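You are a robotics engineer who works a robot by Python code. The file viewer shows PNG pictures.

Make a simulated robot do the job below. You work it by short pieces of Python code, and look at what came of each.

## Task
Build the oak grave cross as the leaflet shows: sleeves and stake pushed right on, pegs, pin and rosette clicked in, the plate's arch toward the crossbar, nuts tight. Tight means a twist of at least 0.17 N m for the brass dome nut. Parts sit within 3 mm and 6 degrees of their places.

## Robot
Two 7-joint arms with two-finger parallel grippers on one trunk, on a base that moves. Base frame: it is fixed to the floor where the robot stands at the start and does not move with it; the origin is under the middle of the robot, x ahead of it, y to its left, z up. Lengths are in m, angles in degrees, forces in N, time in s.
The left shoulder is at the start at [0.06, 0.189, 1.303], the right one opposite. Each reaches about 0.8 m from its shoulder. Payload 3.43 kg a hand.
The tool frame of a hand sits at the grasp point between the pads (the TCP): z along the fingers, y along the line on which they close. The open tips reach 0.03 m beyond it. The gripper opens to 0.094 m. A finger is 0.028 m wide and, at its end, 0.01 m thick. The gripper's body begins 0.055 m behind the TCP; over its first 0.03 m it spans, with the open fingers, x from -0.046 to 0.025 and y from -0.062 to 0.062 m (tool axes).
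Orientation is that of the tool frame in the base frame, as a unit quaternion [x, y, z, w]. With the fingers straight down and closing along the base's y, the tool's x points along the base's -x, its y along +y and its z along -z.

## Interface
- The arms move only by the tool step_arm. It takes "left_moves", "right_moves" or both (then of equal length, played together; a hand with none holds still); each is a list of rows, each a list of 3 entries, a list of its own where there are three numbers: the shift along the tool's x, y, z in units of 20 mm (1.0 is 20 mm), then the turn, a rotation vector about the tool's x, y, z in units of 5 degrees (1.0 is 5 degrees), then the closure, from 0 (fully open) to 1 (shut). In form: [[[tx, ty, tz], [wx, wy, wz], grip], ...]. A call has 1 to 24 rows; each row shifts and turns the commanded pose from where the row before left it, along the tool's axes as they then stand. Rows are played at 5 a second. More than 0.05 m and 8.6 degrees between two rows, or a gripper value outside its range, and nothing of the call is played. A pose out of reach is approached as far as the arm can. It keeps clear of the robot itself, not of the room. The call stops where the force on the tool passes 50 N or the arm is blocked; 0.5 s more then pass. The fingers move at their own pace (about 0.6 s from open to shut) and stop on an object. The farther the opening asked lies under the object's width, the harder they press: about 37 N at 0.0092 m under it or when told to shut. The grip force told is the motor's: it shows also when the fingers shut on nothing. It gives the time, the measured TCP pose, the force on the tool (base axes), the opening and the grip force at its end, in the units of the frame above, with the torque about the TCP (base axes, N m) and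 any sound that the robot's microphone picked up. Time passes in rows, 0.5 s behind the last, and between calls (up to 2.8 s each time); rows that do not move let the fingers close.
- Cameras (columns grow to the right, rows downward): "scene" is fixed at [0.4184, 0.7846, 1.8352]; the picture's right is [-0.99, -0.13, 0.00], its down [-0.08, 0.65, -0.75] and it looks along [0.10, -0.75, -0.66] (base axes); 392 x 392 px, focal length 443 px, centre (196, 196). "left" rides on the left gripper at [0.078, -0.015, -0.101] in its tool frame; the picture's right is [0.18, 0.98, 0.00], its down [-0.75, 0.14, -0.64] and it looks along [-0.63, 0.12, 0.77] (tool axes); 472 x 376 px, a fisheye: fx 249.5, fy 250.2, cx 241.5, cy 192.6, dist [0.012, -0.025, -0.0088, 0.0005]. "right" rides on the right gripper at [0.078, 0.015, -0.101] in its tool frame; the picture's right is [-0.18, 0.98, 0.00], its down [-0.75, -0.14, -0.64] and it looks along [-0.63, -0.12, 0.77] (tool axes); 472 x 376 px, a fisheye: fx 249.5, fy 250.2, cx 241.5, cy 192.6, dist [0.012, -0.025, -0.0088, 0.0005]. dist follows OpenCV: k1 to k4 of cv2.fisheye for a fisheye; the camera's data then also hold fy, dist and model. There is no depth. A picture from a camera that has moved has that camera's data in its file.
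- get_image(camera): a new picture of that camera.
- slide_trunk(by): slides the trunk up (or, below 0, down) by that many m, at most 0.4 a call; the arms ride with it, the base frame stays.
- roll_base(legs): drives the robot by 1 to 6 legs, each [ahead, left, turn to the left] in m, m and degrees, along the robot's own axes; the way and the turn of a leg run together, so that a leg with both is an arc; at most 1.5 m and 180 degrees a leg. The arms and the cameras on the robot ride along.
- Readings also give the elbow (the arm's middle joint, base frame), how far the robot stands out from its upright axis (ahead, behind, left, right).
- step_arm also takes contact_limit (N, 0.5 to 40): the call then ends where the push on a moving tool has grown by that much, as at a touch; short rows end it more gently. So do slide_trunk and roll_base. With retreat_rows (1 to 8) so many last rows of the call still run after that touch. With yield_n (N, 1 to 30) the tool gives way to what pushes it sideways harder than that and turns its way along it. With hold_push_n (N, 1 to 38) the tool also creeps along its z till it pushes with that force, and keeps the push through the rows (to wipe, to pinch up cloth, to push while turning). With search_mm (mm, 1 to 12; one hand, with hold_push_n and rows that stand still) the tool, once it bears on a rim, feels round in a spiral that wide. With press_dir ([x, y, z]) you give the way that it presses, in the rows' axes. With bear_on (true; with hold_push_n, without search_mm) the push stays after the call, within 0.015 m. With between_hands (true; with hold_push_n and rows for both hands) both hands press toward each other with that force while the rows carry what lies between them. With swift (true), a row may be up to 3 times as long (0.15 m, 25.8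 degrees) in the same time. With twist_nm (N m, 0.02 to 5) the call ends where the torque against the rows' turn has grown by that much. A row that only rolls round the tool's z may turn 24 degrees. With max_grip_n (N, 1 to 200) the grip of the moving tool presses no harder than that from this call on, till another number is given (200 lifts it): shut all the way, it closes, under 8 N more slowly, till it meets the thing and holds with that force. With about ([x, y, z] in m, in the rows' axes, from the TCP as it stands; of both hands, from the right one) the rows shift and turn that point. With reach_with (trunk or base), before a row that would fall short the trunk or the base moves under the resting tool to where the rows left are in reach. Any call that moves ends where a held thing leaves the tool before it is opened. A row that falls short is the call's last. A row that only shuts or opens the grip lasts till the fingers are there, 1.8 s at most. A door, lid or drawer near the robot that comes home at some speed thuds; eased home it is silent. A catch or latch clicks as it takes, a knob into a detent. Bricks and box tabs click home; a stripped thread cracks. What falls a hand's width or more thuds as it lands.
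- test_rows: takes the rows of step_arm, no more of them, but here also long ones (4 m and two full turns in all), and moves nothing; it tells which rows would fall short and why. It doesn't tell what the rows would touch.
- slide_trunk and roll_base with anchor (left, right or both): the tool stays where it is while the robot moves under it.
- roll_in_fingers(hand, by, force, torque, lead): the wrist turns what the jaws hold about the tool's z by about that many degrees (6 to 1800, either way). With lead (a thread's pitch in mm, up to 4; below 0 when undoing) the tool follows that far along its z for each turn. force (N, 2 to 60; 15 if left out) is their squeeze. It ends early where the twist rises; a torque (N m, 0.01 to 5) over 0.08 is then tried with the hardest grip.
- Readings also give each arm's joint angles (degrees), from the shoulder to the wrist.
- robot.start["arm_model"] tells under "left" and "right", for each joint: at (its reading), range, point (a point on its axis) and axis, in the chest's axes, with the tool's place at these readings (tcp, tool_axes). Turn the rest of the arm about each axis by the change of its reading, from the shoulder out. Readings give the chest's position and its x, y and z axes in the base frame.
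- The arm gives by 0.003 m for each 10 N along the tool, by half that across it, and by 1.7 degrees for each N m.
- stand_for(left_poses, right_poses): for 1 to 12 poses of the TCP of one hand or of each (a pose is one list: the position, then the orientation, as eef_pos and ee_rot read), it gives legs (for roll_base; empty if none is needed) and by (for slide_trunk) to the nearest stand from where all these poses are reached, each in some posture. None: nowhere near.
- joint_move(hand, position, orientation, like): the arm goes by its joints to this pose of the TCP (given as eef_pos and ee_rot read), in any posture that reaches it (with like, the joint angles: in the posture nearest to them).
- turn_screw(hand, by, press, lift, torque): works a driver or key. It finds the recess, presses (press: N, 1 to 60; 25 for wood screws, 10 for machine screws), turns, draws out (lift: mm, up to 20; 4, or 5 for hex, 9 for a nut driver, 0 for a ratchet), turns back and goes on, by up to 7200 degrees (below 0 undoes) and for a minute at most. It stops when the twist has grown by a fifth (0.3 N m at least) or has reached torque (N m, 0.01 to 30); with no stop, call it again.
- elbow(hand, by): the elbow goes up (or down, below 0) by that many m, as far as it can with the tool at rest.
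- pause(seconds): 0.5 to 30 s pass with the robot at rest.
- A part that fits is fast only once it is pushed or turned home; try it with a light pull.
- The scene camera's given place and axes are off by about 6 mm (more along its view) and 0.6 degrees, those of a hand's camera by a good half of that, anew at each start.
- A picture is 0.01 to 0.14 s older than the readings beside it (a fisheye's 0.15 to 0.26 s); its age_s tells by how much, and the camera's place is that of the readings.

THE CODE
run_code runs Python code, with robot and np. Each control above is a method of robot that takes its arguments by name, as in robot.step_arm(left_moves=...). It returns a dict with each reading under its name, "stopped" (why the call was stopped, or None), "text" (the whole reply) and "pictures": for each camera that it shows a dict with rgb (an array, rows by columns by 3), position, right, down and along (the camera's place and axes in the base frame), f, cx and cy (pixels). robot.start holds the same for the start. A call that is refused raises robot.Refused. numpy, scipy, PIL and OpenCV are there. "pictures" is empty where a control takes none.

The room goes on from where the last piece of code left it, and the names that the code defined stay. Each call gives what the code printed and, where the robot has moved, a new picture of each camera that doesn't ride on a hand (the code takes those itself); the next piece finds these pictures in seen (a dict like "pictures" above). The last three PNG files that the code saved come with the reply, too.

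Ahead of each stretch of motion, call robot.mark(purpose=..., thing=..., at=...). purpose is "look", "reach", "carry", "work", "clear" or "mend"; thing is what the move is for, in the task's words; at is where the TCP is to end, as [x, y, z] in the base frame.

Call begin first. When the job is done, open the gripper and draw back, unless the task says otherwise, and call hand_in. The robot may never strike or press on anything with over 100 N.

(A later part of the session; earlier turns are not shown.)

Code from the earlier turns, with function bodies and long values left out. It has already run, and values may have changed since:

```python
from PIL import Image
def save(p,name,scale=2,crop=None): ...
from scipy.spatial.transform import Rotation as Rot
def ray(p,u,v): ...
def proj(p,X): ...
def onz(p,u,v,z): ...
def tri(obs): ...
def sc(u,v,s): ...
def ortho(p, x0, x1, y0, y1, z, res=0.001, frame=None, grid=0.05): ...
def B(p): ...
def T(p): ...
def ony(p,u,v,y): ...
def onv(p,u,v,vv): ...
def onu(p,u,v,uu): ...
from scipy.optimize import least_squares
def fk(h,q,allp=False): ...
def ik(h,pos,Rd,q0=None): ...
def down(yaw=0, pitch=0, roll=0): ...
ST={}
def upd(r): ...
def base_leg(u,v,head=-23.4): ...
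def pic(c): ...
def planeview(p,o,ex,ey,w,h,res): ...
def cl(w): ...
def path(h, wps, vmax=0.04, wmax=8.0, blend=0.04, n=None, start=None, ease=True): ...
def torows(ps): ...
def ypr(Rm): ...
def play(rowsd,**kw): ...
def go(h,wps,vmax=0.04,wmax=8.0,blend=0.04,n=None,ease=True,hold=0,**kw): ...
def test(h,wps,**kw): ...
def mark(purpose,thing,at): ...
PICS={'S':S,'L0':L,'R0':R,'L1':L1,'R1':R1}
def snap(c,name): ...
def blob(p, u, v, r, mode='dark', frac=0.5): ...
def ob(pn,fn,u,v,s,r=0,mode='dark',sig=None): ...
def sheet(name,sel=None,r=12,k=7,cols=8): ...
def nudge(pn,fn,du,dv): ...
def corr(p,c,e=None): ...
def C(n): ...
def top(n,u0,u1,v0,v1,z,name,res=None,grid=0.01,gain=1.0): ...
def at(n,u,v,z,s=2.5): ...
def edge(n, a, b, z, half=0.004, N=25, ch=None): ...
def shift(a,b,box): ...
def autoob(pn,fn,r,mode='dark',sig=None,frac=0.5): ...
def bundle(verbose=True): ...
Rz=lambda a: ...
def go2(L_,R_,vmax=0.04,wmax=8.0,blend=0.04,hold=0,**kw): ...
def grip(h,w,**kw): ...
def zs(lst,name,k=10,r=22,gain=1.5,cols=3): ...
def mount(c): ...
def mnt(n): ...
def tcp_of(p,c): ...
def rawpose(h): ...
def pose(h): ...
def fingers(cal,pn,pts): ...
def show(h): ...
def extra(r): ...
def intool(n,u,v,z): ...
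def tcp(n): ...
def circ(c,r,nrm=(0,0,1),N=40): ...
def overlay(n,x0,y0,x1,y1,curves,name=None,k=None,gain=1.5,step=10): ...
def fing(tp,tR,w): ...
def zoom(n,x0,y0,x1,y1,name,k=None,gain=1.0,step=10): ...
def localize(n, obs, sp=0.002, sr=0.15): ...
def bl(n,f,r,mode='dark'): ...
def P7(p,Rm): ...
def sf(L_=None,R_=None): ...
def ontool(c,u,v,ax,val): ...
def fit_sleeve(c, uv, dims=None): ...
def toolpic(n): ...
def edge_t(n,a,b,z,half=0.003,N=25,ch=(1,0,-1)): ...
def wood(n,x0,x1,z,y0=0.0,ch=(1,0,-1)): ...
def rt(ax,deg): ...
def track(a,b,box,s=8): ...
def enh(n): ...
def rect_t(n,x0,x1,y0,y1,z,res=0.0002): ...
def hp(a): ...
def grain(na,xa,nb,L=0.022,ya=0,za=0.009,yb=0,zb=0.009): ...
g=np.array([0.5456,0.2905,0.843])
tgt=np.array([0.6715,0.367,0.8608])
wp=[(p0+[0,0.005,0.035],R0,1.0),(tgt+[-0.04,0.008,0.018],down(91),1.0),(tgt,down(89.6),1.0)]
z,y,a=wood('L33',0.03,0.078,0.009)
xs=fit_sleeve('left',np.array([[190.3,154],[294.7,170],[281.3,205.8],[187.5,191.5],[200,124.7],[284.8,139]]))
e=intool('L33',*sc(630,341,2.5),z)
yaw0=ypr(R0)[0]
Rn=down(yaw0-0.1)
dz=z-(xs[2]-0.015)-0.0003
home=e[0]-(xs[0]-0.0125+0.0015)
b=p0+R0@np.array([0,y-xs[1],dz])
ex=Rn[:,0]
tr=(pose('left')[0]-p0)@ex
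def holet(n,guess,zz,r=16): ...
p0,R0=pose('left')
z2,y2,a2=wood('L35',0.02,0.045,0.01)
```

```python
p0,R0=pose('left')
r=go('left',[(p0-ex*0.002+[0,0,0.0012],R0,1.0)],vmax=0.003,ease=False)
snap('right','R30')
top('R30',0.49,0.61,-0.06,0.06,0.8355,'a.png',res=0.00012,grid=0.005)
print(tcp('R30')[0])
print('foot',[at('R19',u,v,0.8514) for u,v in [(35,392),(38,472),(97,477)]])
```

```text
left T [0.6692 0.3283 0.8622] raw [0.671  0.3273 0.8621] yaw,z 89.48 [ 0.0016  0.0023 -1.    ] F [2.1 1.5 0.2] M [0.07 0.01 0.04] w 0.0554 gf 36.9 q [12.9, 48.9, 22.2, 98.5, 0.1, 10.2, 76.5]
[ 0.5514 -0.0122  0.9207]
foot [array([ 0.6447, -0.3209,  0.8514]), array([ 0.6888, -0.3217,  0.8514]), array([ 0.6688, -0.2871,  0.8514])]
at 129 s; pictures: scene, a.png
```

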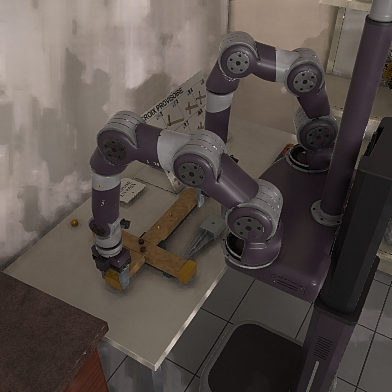

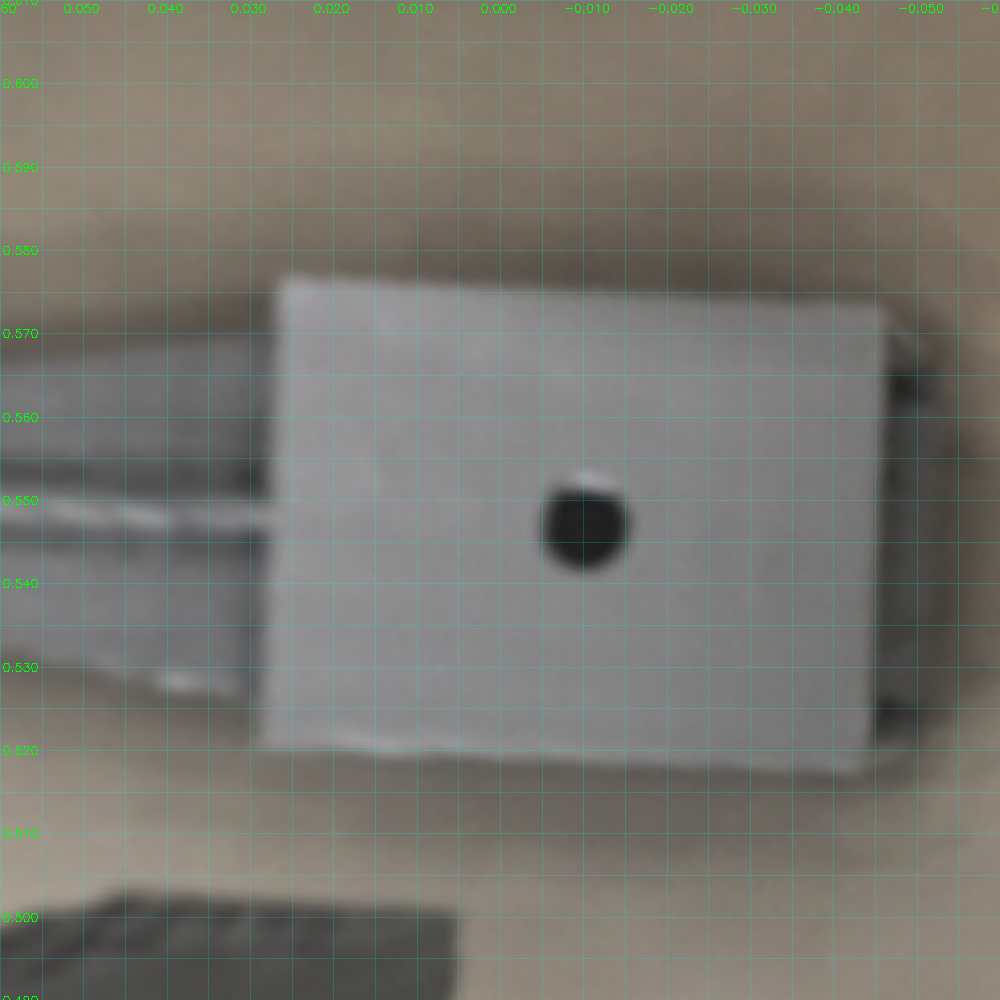

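```python
g=np.array([0.5475,0.0005,0.8435])
tgt=np.array([0.6675,-0.376,0.8622])
wp2=[(g+[0,-0.005,0.08],down(87.4),1.0),(np.array([0.575,-0.20,0.93]),down(0),1.0),(tgt+[-0.01,0,0.05],down(-88),1.0),(tgt,down(-90.4),1.0)]
test('right',[(g,down(87.4),0.2)]+wp2)
mark('reach','stake',g)
go('right',[(g+[0,0,0.035],down(87.4),cl(0.074)),(g,down(87.4),cl(0.072))],vmax=0.025)
grip('right',None)
snap('right','R31'); zoom('R31',140,45,330,215,'a.png',gain=1.3,k=6)
```

```text
every row is in reach
right T [0.546  0.0022 0.8423] raw [ 0.5462 -0.0003  0.8426] yaw,z 87.61 [-0.0021  0.001  -1.    ] F [0.7 0.1 0.4] M [-0.01  0.04  0.  ] w 0.0722 gf 0.0 q [-30.0, 32.9, 50.1, 100.5, 0.2, -3.5, -57.9]
right T [ 0.5454 -0.0004  0.843 ] raw [0.5454 0.0015 0.8417] yaw,z 87.53 [-0.0031 -0.0032 -1.    ] F [-0.6 -1.1 -0.7] M [-0.03 -0.09 -0.01] w 0.0556 gf 36.9 q [-30.0, 32.8, 50.0, 100.6, 1.7, -3.4, -59.2]
at 131 s; pictures: scene, a.png
```

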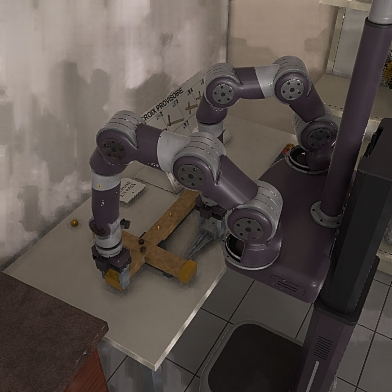

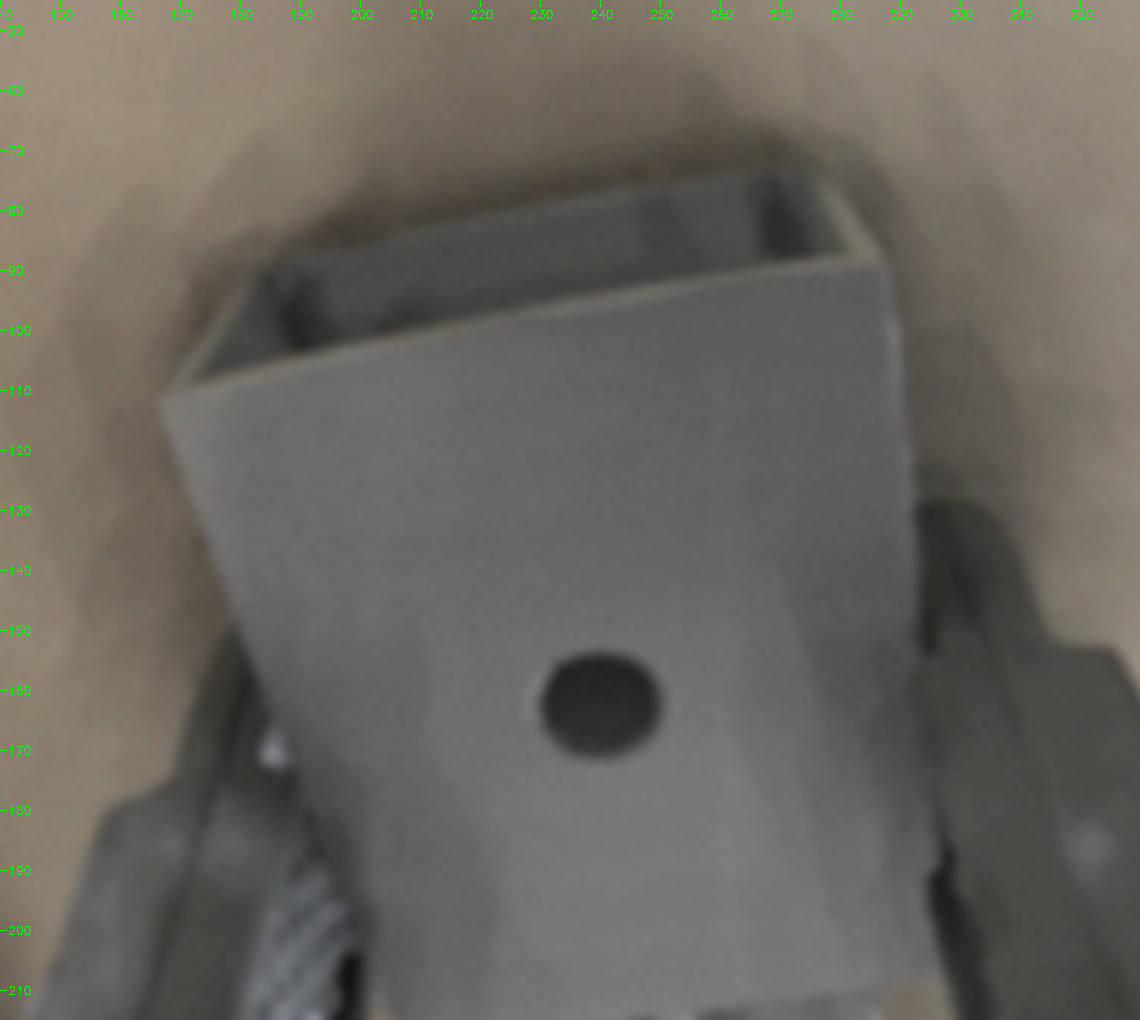

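```python
p0,R0=pose('right')
wp2[0]=(p0+[0,-0.005,0.08],R0,1.0)
mark('carry','stake',tgt)
r=go('right',wp2,blend=0.03,wmax=7.5,hold=2)
save(snap('right','R32'),'r.png',2.5); zoom('R32',140,5,330,175,'a.png',gain=1.3,k=6)
print(track('R31','R32',(225,148,256,177)))
```

```text
right T [ 0.6665 -0.3762  0.8611] raw [ 0.6684 -0.3747  0.8618] yaw,z -90.44 [ 0.0057  0.0022 -1.    ] F [ 0.4  0.8 -3. ] M [0.09 0.01 0.03] w 0.0556 gf 37.1 q [34.6, 50.6, 26.6, 78.8, 1.0, 23.8, 54.8]
(-0.75, -0.75, 0.985)
at 139 s; pictures: scene, r.png, a.png
```

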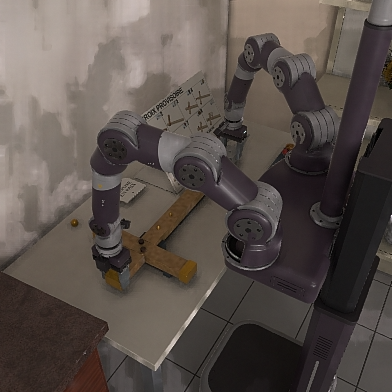

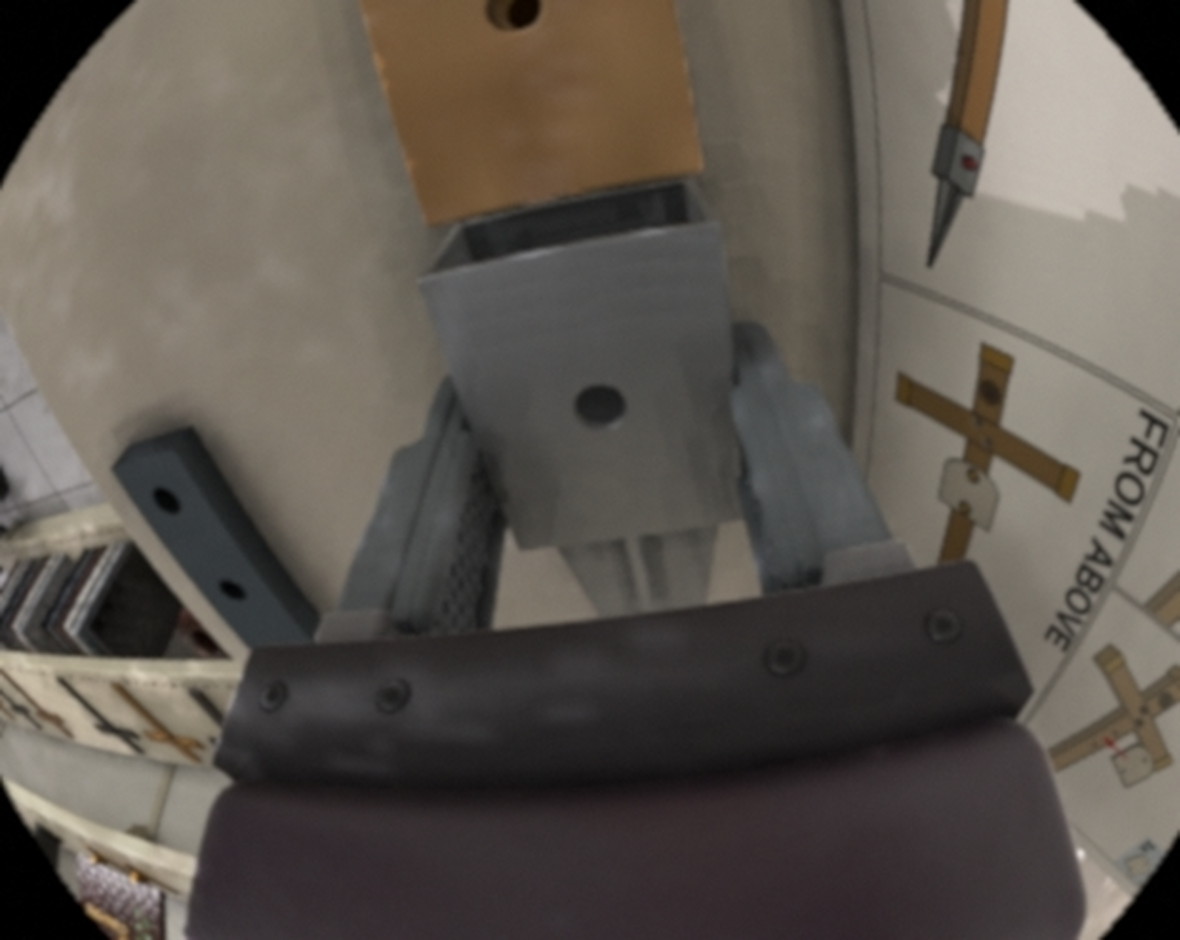

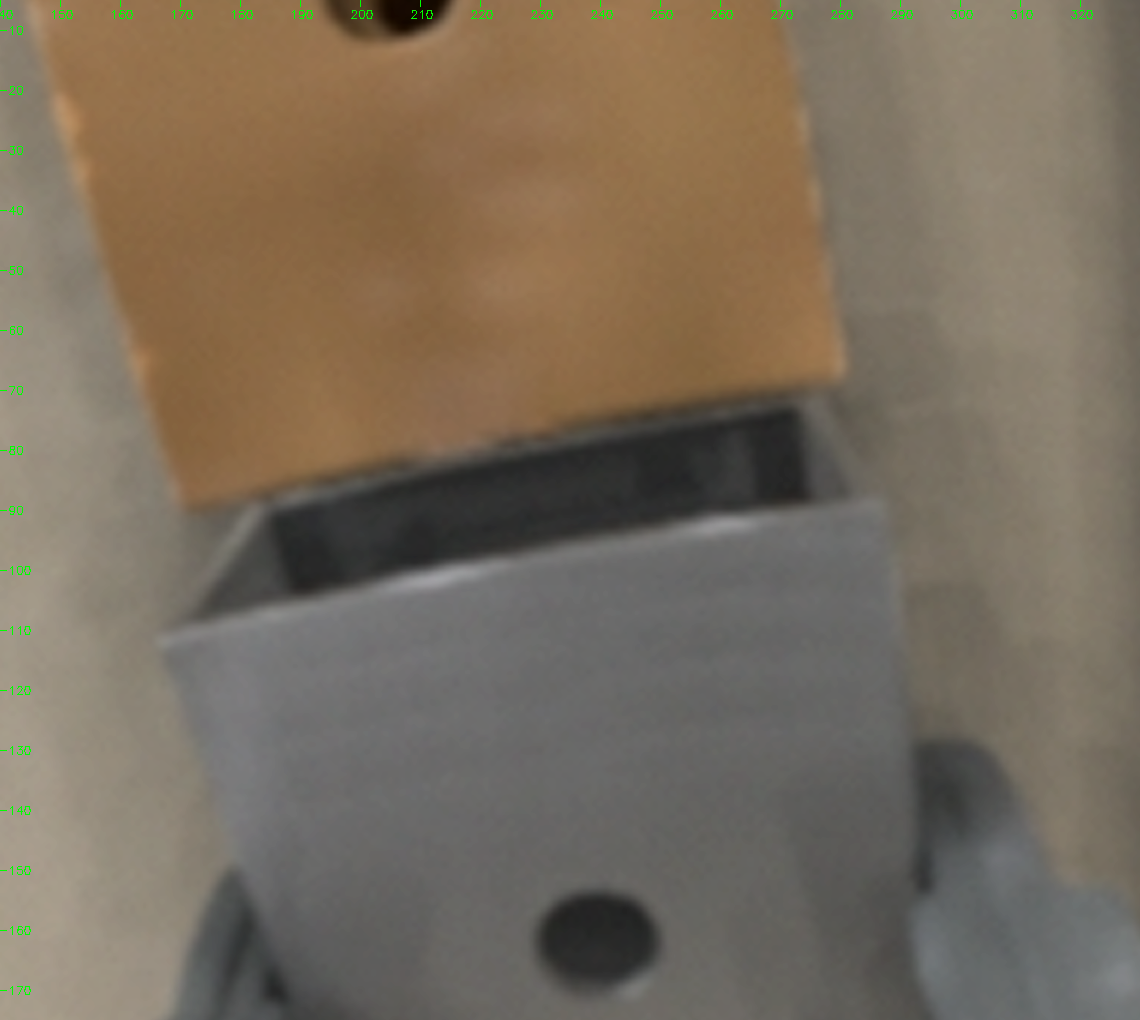

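```python
q=toolpic('R32')
uv=np.array([[166.3,112],[287.3,88.3],[207.8,219.3],[183,89],[276.5,70.7],[239.3,161.7]])
def spts(x):
    W,H,D=0.056,x[6],x[7]
    l=np.array([[0,-W/2,-H/2],[0,W/2,-H/2],[-D,-W/2,-H/2],[0,-W/2,H/2],[0,W/2,H/2],[-0.035,0,-H/2]])
    return Rot.from_rotvec(x[3:6]).apply(l)+x[:3]
s=least_squares(lambda x:np.r_[(proj(q,spts(x))-uv).ravel()/0.5,x[3:6]/np.radians([0.4,0.7,0.4]),(x[6:]-[0.036,0.0725])/0.001],[0.045,0,0.025,0,0,0,0.036,0.0725],x_scale=0.001)
xk=s.x; print('mouth centre',xk[:3],'rot',np.degrees(xk[3:6]),xk[6:],np.round(s.fun[:12]*.5,1))
z,y,a=wood('R32',0.057,0.083,0.009)
print('end',intool('R32',225,78,z),intool('R32',170.5,89.8,z),intool('R32',280.7,68.3,z),'wood top should be',xk[2]-0.015)
print(pose('right')[0],at('R32',225,78,0.8514,1))
```

```text
mouth centre [ 0.0449 -0.0001  0.0276] rot [-0.1583  0.1134 -0.117 ] [0.0364 0.0729] [ 0.4 -0.4 -0.4  0.  -0.1 -0.  -0.5 -0.1  0.  -0.1  0.4  0.5]
top z 0.0102  y at x0 0.0014  angle about tool z -0.35  widths 0.0500 0.0500 0.06 0.09
end [0.054  0.002  0.0102] [ 0.0544 -0.0232  0.0102] [0.0542 0.0264 0.0102] wood top should be 0.012550632273800297
[ 0.6665 -0.3762  0.8611] [ 0.6689 -0.3221  0.8514]
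at 139 s; pictures: none, as the robot has not moved
```

```python
p0,R0=pose('right'); yaw0=ypr(R0)[0]
Rn=down(yaw0+0.23)
b=p0+R0@np.array([0,0.0019,-0.0021]); ex=Rn[:,0]; pS=p0.copy()
mark('work','stake',b+ex*0.079)
r=go('right',[(b+ex*0.004,Rn,1.0),(b+ex*0.081,Rn,1.0)],vmax=0.0045,blend=0.001,ease=False,contact_limit=6)
tr=(pose('right')[0]-p0)@ex; print('travel',tr); show('left')
save(snap('right','R33'),'r.png',2.5); zoom('R33',200,130,280,195,'a.png',gain=1.8)
```

```text
>> stopped in row 4 (right hand): the force on the tool changed by as much as was asked; the commanded pose now lies on the row's line, as far along as the tool got | stopped in row 4 (right hand): the force on the tool changed by as much as was asked; the commanded pose now lies on the row's line, as far along as the tool got
right T [ 0.6697 -0.3686  0.8638] raw [ 0.6715 -0.3667  0.862 ] yaw,z -90.2 [-0.0028 -0.0014 -1.    ] F [-0.   0.3 -3.2] M [ 0.1  -0.    0.02] w 0.0556 gf 36.9 q [33.3, 50.0, 26.8, 79.4, -0.3, 23.7, 57.1]
travel 0.007519203799352947
left T [0.6688 0.327  0.8621] raw [0.6701 0.3281 0.8615] yaw,z 89.65 [ 0.0004  0.005  -1.    ] F [ 2.1  1.4 -1.2] M [ 0.   -0.01  0.  ] w 0.0554 gf 37.2 q [13.0, 48.9, 19.8, 100.9, -0.7, 10.3, 77.4]
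at 140 s; pictures: scene, r.png, a.png
```

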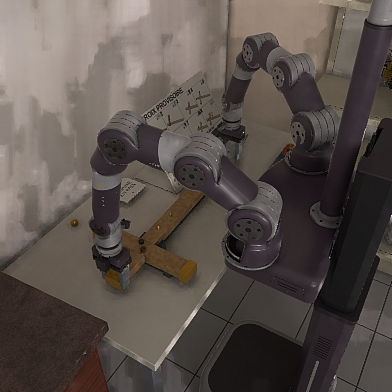

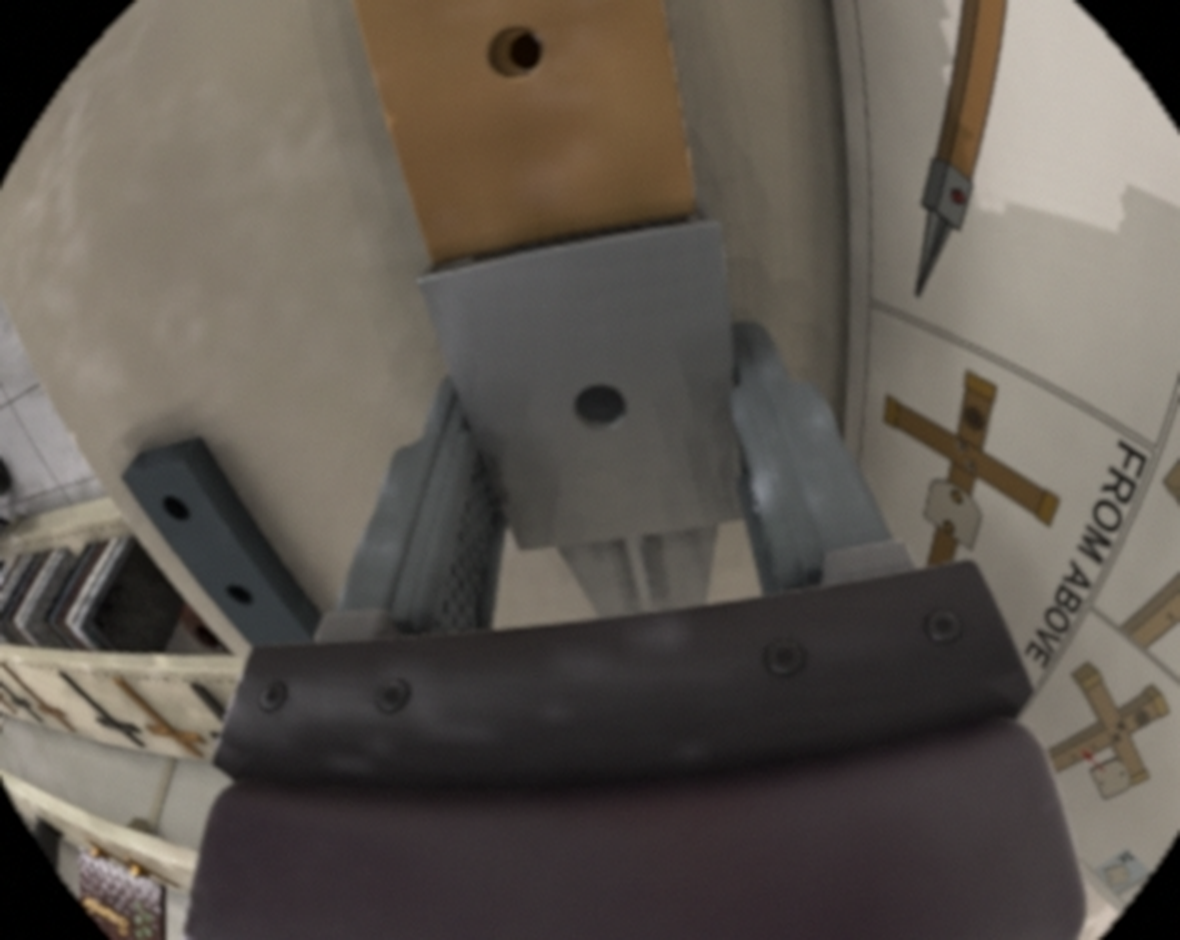

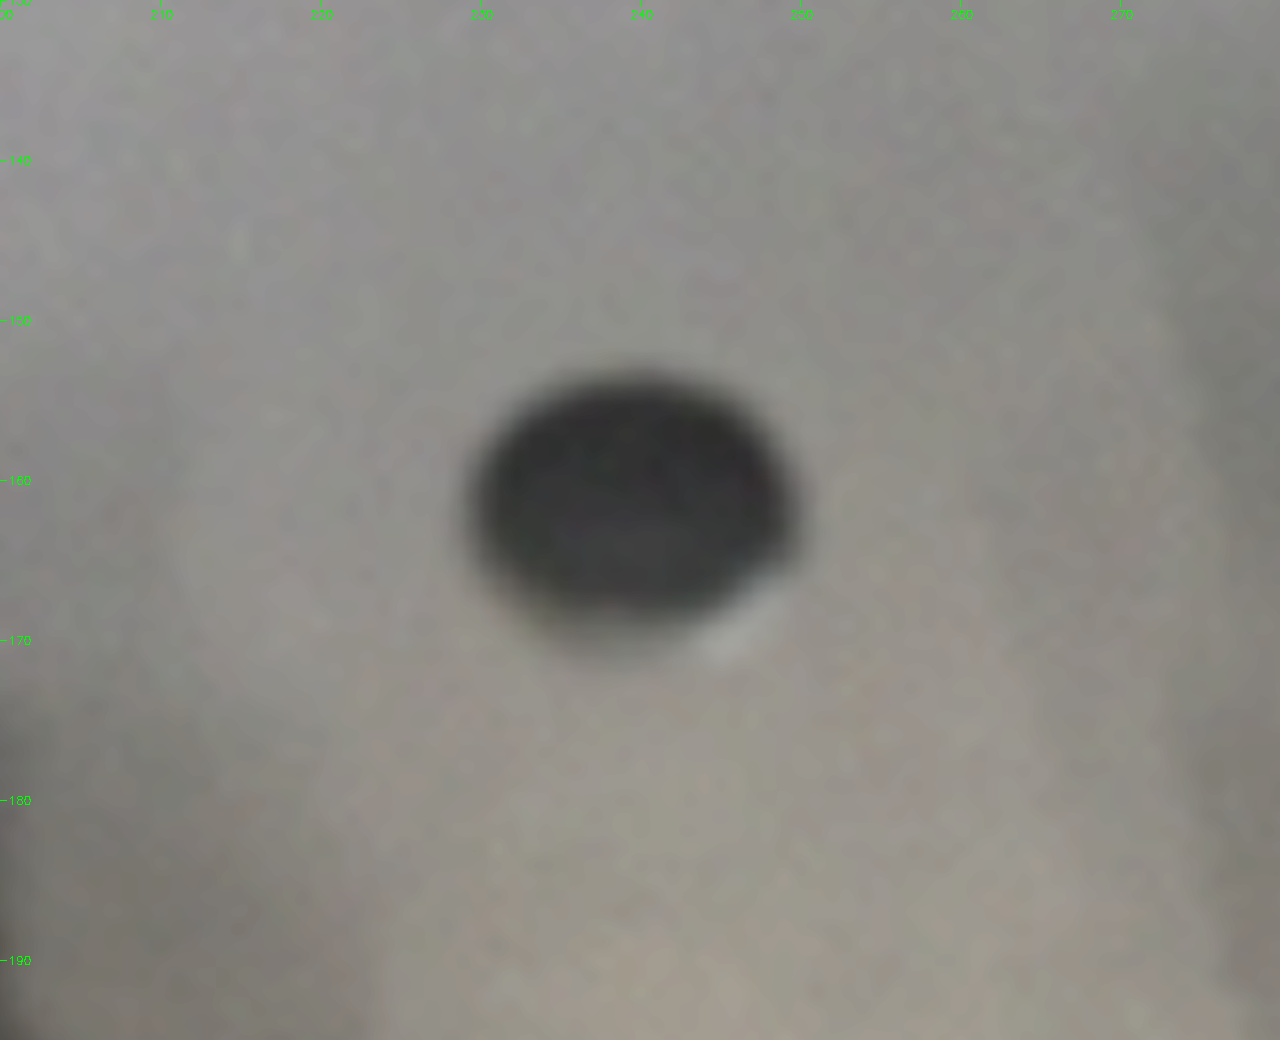

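```python
z,y,a=wood('R33',0.05,0.083,0.012)
zoom('R33',155,70,300,125,'a.png',gain=1.6,step=5)
for n in('R31','R32','R33'):
  for zz in (0.007,0.0094):
    l=edge_t(n,(0.022,-0.028),(0.043,-0.028),zz,half=0.0015,ch=(-1,0,1)); r_=edge_t(n,(0.022,0.028),(0.043,0.028),zz,half=0.0015,ch=(-1,0,1)); print(n,zz,l,r_,(r_[0][1]-l[0][1]+r_[1][1]-l[1][1])/2)
Image.fromarray(np.clip(rect_t('R33',0.02,0.085,-0.04,0.04,z,0.00007)*1.5,0,255).astype(np.uint8)).save('b.png')
```

```text
top z 0.0120  y at x0 -0.0005  angle about tool z 0.04  widths 0.0500 0.0500 0.06 0.09
R31 0.007 (array([ 0.022, -0.028]), array([ 0.043 , -0.0273]), 0.35) (array([0.022 , 0.0282]), array([0.043 , 0.0282]), 0.33) 0.055834
R31 0.0094 (array([ 0.022 , -0.0288]), array([ 0.043 , -0.0282]), 0.36) (array([0.022 , 0.0284]), array([0.043 , 0.0285]), 0.25) 0.056908
R32 0.007 (array([ 0.022 , -0.0277]), array([ 0.043 , -0.0273]), 0.11) (array([0.022 , 0.0278]), array([0.043 , 0.0281]), 0.24) 0.05540211098319979
R32 0.0094 (array([ 0.022 , -0.0285]), array([ 0.043 , -0.0282]), 0.11) (array([0.022 , 0.0284]), array([0.043 , 0.0283]), 0.12) 0.05671481891880758
R33 0.007 (array([ 0.022 , -0.0277]), array([ 0.043 , -0.0273]), 0.12) (array([0.022 , 0.0281]), array([0.043 , 0.0278]), 0.15) 0.05550350231557466
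R33 0.0094 (array([ 0.022 , -0.0286]), array([ 0.043 , -0.0283]), 0.12) (array([0.022 , 0.0283]), array([0.043 , 0.0282]), 0.14) 0.05666518376904795
at 140 s; pictures: a.png, b.png
```

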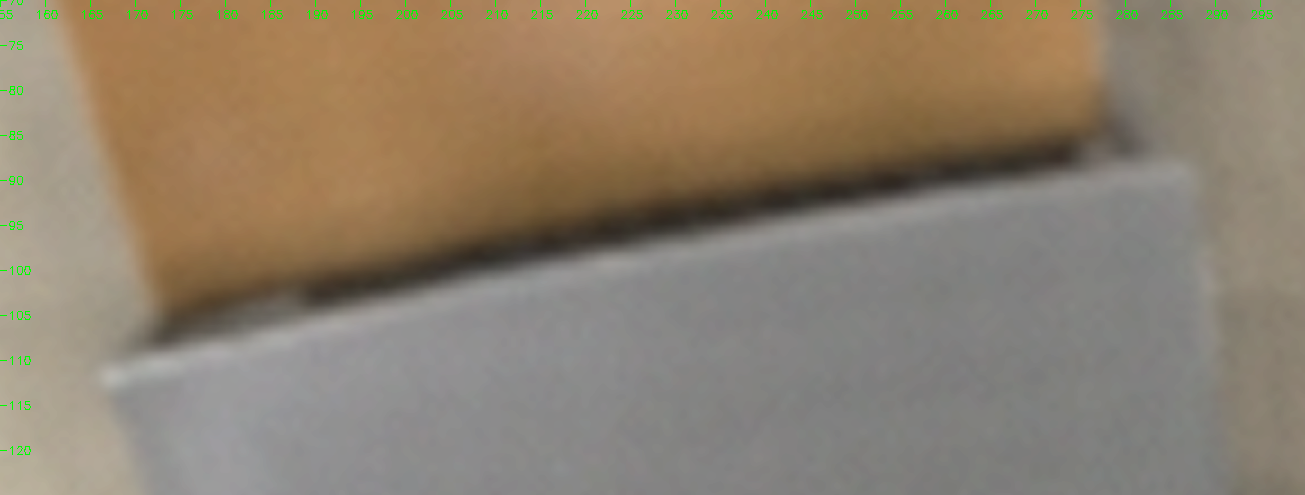

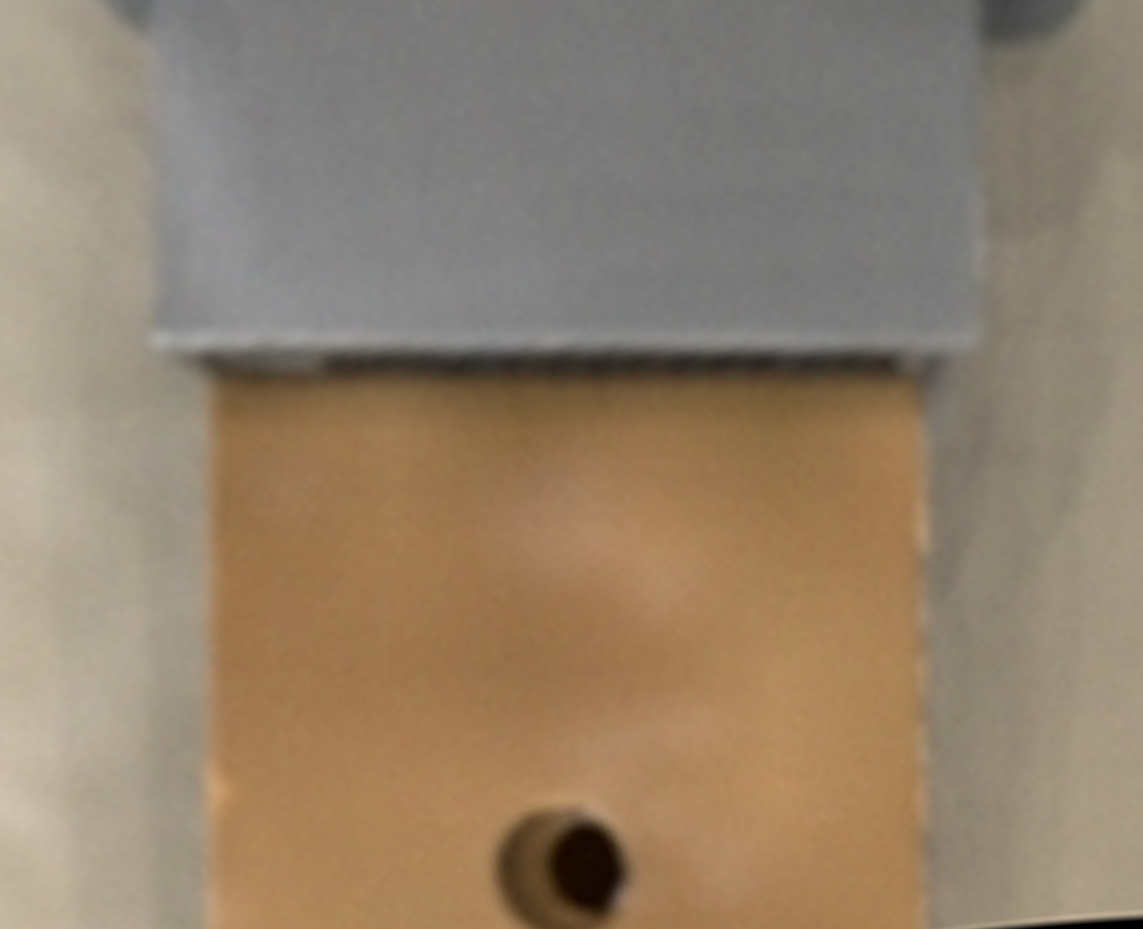

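```python
p0,R0=pose('right'); ex=down(ypr(R0)[0])[:,0]
b=p0+R0@np.array([0,-0.0006,0.0013])
mark('work','stake',b+ex*0.0715)
r=go('right',[(b-ex*0.0005,R0,1.0),(b+ex*0.074,R0,1.0)],vmax=0.0035,blend=0.0001,ease=False,contact_limit=7)
tr=(pose('right')[0]-pS)@ex; print('travel',tr); show('left')
save(snap('right','R34'),'r.png',2.5); zoom('R34',200,130,280,195,'a.png',gain=1.8)
```

```text
>> stopped in row 22 (right hand): the force on the tool changed by as much as was asked; the commanded pose now lies on the row's line, as far along as the tool got | stopped in row 22 (right hand): the force on the tool changed by as much as was asked; the commanded pose now lies on the row's line, as far along as the tool got
right T [ 0.6695 -0.2981  0.8614] raw [ 0.6701 -0.2951  0.8619] yaw,z -90.11 [-0.0048 -0.0006 -1.    ] F [-0.7 -1.9 -4.9] M [ 0.07 -0.04  0.02] w 0.0556 gf 36.6 q [24.8, 45.1, 30.9, 86.2, -0.1, 17.9, 65.4]
travel 0.07804316072367089
left T [0.6688 0.3272 0.8621] raw [0.6701 0.3283 0.8615] yaw,z 89.65 [ 0.0004  0.0047 -1.    ] F [ 0.9  0.5 -0.6] M [-0.03 -0.03  0.  ] w 0.0554 gf 37.4 q [13.1, 48.9, 19.8, 100.9, -0.5, 10.3, 77.1]
at 145 s; pictures: scene, r.png, a.png
```

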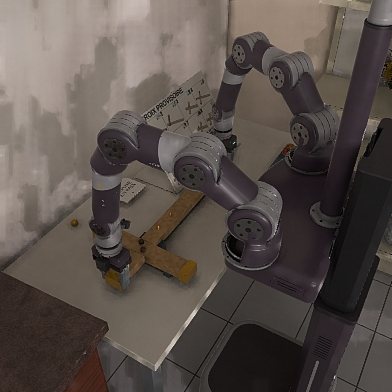

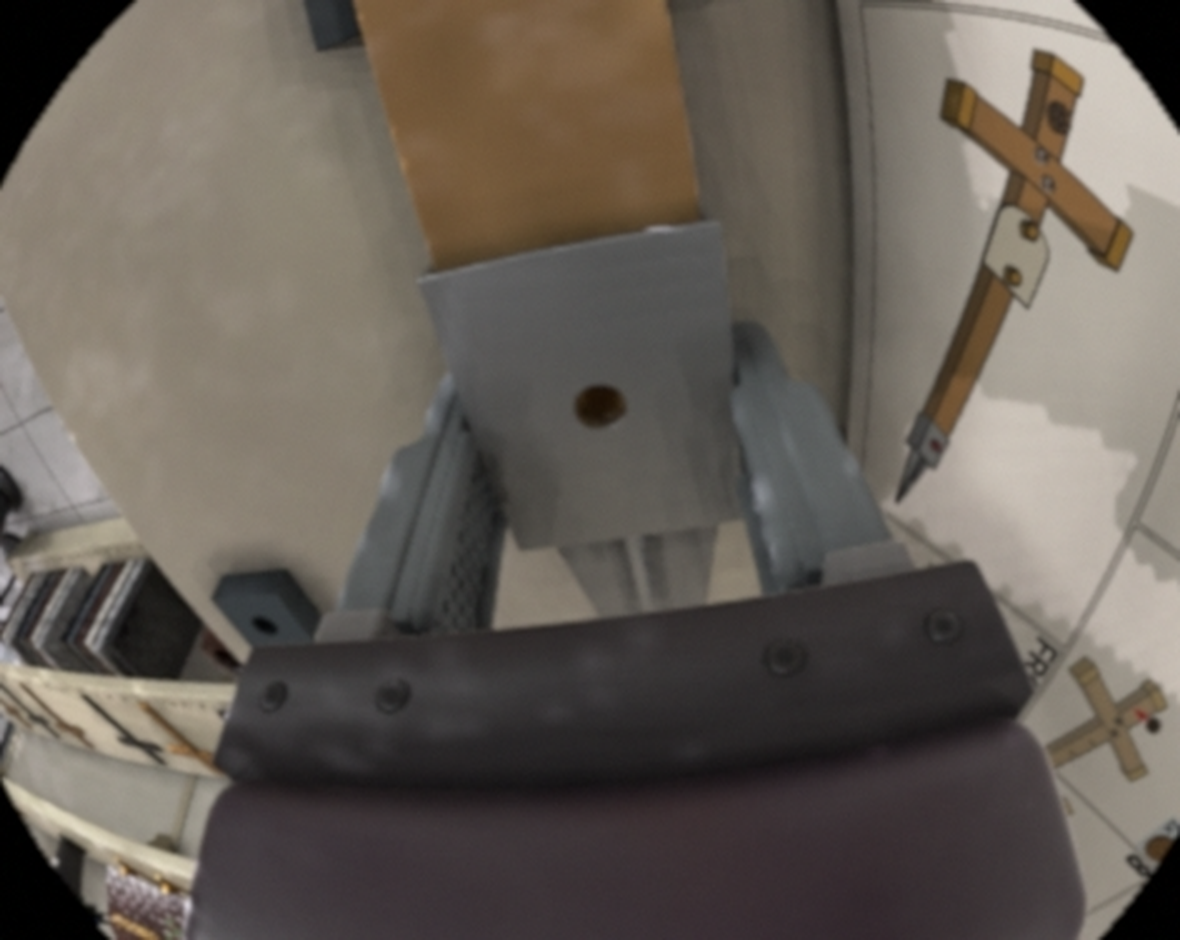

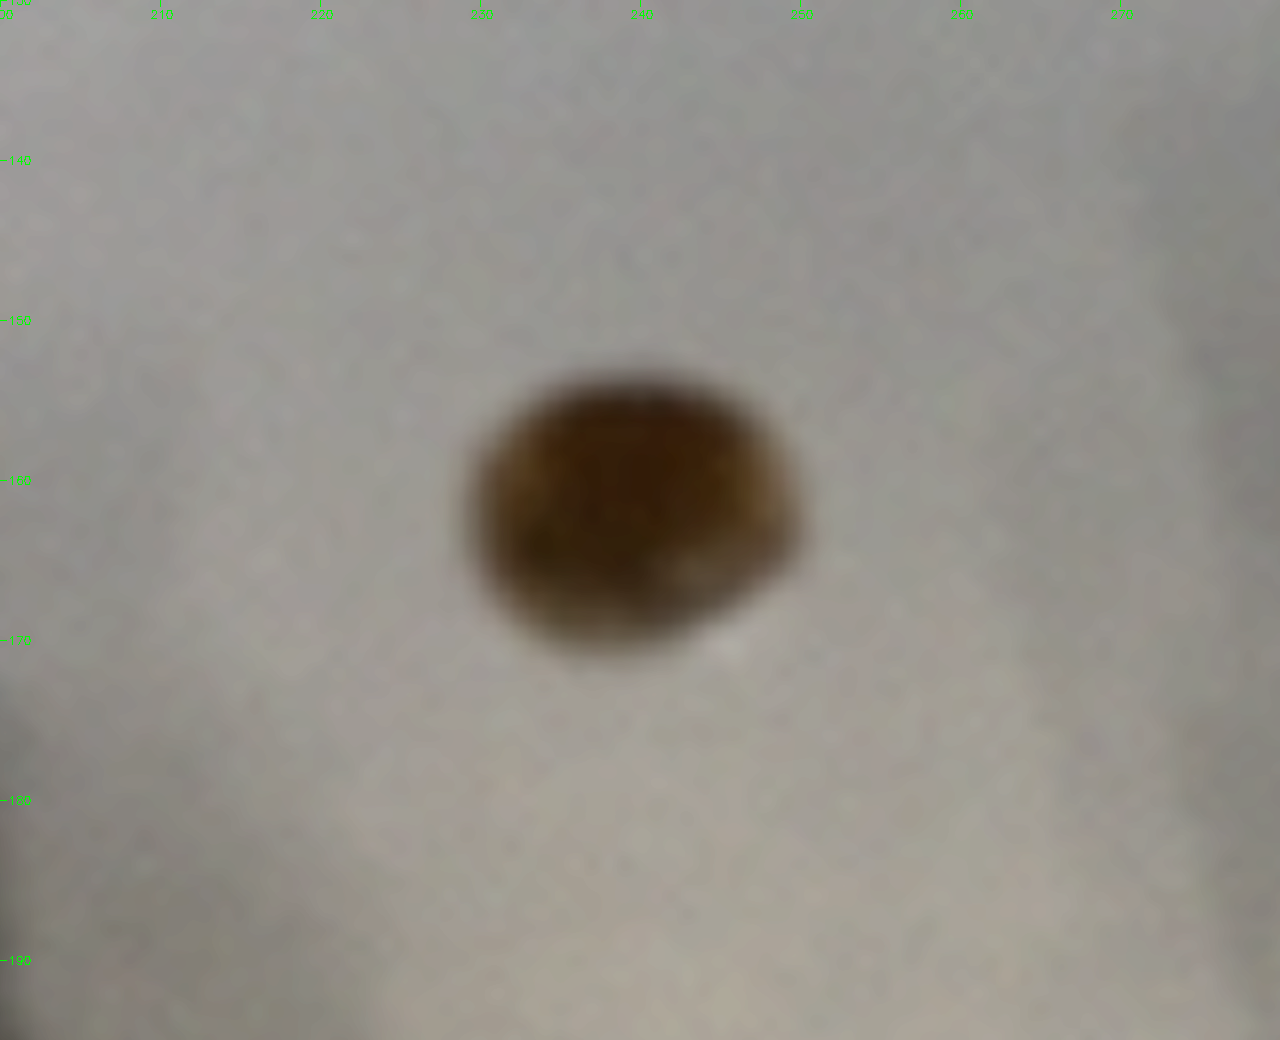

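```python
p0,R0=pose('right')
mark('work','stake',p0+ex*0.002)
r=go('right',[(p0+ex*0.007+[0,0,-0.0008],R0,1.0)],vmax=0.002,ease=False,hold=1)
show('left'); print('travel',(pose('right')[0]-pS)@ex)
snap('right','R35'); snap('left','L36')
print('wood vs stake',track('R34','R35',(175,15,255,80)),'left: hole',track('L35','L36',(245,58,280,92)))
zoom('R35',200,130,280,195,'a.png',gain=1.8,k=10)
```

```text
right T [ 0.6697 -0.2951  0.8624] raw [ 0.669  -0.294   0.8623] yaw,z -90.03 [-0.0006 -0.0069 -1.    ] F [ -2.  -19.1  -3.4] M [-0.16  0.03  0.14] w 0.0556 gf 37.0 q [24.2, 44.8, 31.2, 86.6, -1.4, 17.2, 67.2]
left T [0.6674 0.3307 0.8621] raw [0.6704 0.329  0.8631] yaw,z 89.69 [ 0.0009  0.0107 -0.9999] F [ 1.3 12.8 -1.5] M [ 0.15  0.02 -0.03] w 0.0554 gf 37.4 q [13.3, 48.9, 19.7, 100.8, -1.9, 10.3, 78.2]
travel 0.08103440102900838
wood vs stake (-1.25, 0.25, 0.962) left: hole (-1.25, 0.5, 0.976)
at 146 s; pictures: scene, a.png
```

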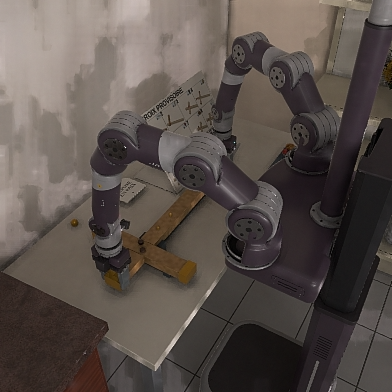

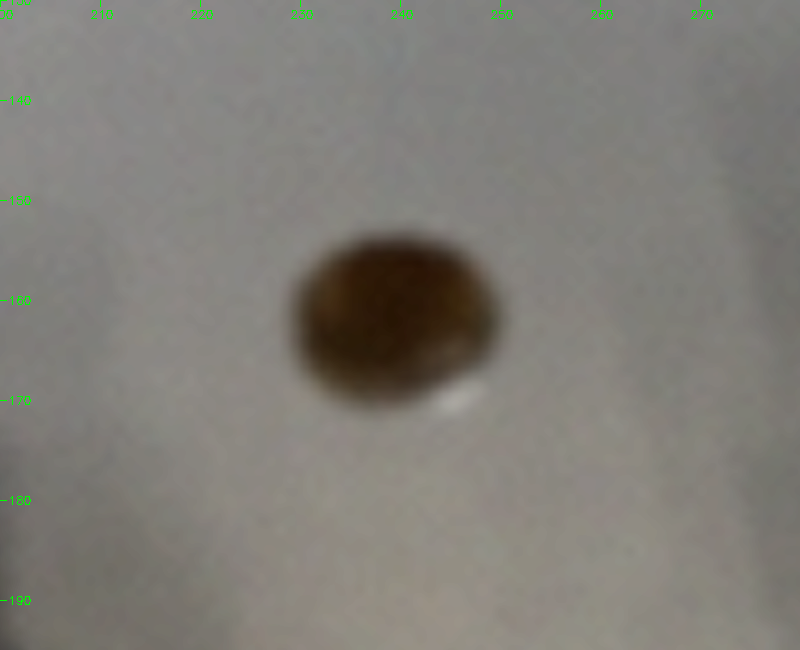

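```python
p0,R0=pose('right')
mark('clear','stake',p0+[0,0,0.06])
rows=torows(path('right',[(p0-ex*0.0045,R0,1.0)],vmax=0.003,ease=False))+[[[0,0,0],[0,0,0],cl(0.066)]]*2
play({'right':rows}); show('left')
snap('right','R36')
p0,R0=pose('right')
g=np.array([0.4975,-0.497,0.90])
wp=[(p0+[0,0,0.06],R0,cl(0.067)),(g+[0.02,0.02,0.025],down(-90),cl(0.04)),(g,down(-90),cl(0.038))]
test('right',wp)
mark('reach','pin',g+[0,0,-0.035])
r=go('right',wp,hold=2)
save(snap('right','R37'),'r.png',2.5); zoom('R37',190,95,290,215,'a.png',gain=1.5)
zoom('R36',200,130,280,195,'b.png',gain=1.8,k=8)
```

```text
right T [ 0.6677 -0.2953  0.8617] raw [ 0.6684 -0.2926  0.8611] yaw,z -89.97 [-0.0025 -0.0066 -1.    ] F [-0.1  0.7  0.4] M [-0.05 -0.02 -0.02] w 0.0657 gf 0.0 q [24.4, 44.9, 31.2, 86.6, -0.6, 17.2, 66.1]
left T [0.6689 0.3309 0.8619] raw [0.6704 0.3291 0.8629] yaw,z 89.68 [ 0.0017  0.004  -1.    ] F [ 1.5  4.7 -0.3] M [ 0.08 -0.01  0.01] w 0.0554 gf 36.8 q [13.2, 48.9, 19.7, 100.9, -1.2, 10.3, 77.7]
every row is in reach
right T [ 0.4976 -0.4968  0.8982] raw [ 0.4976 -0.4962  0.898 ] yaw,z -89.89 [-0.0037  0.0066 -1.    ] F [ 0.  -0.3 -0.2] M [ 0.03 -0.03 -0.01] w 0.0383 gf 0.0 q [63.3, 42.1, 28.5, 85.6, 0.3, 24.4, 26.4]
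at 151 s; pictures: scene, r.png, a.png, b.png
```

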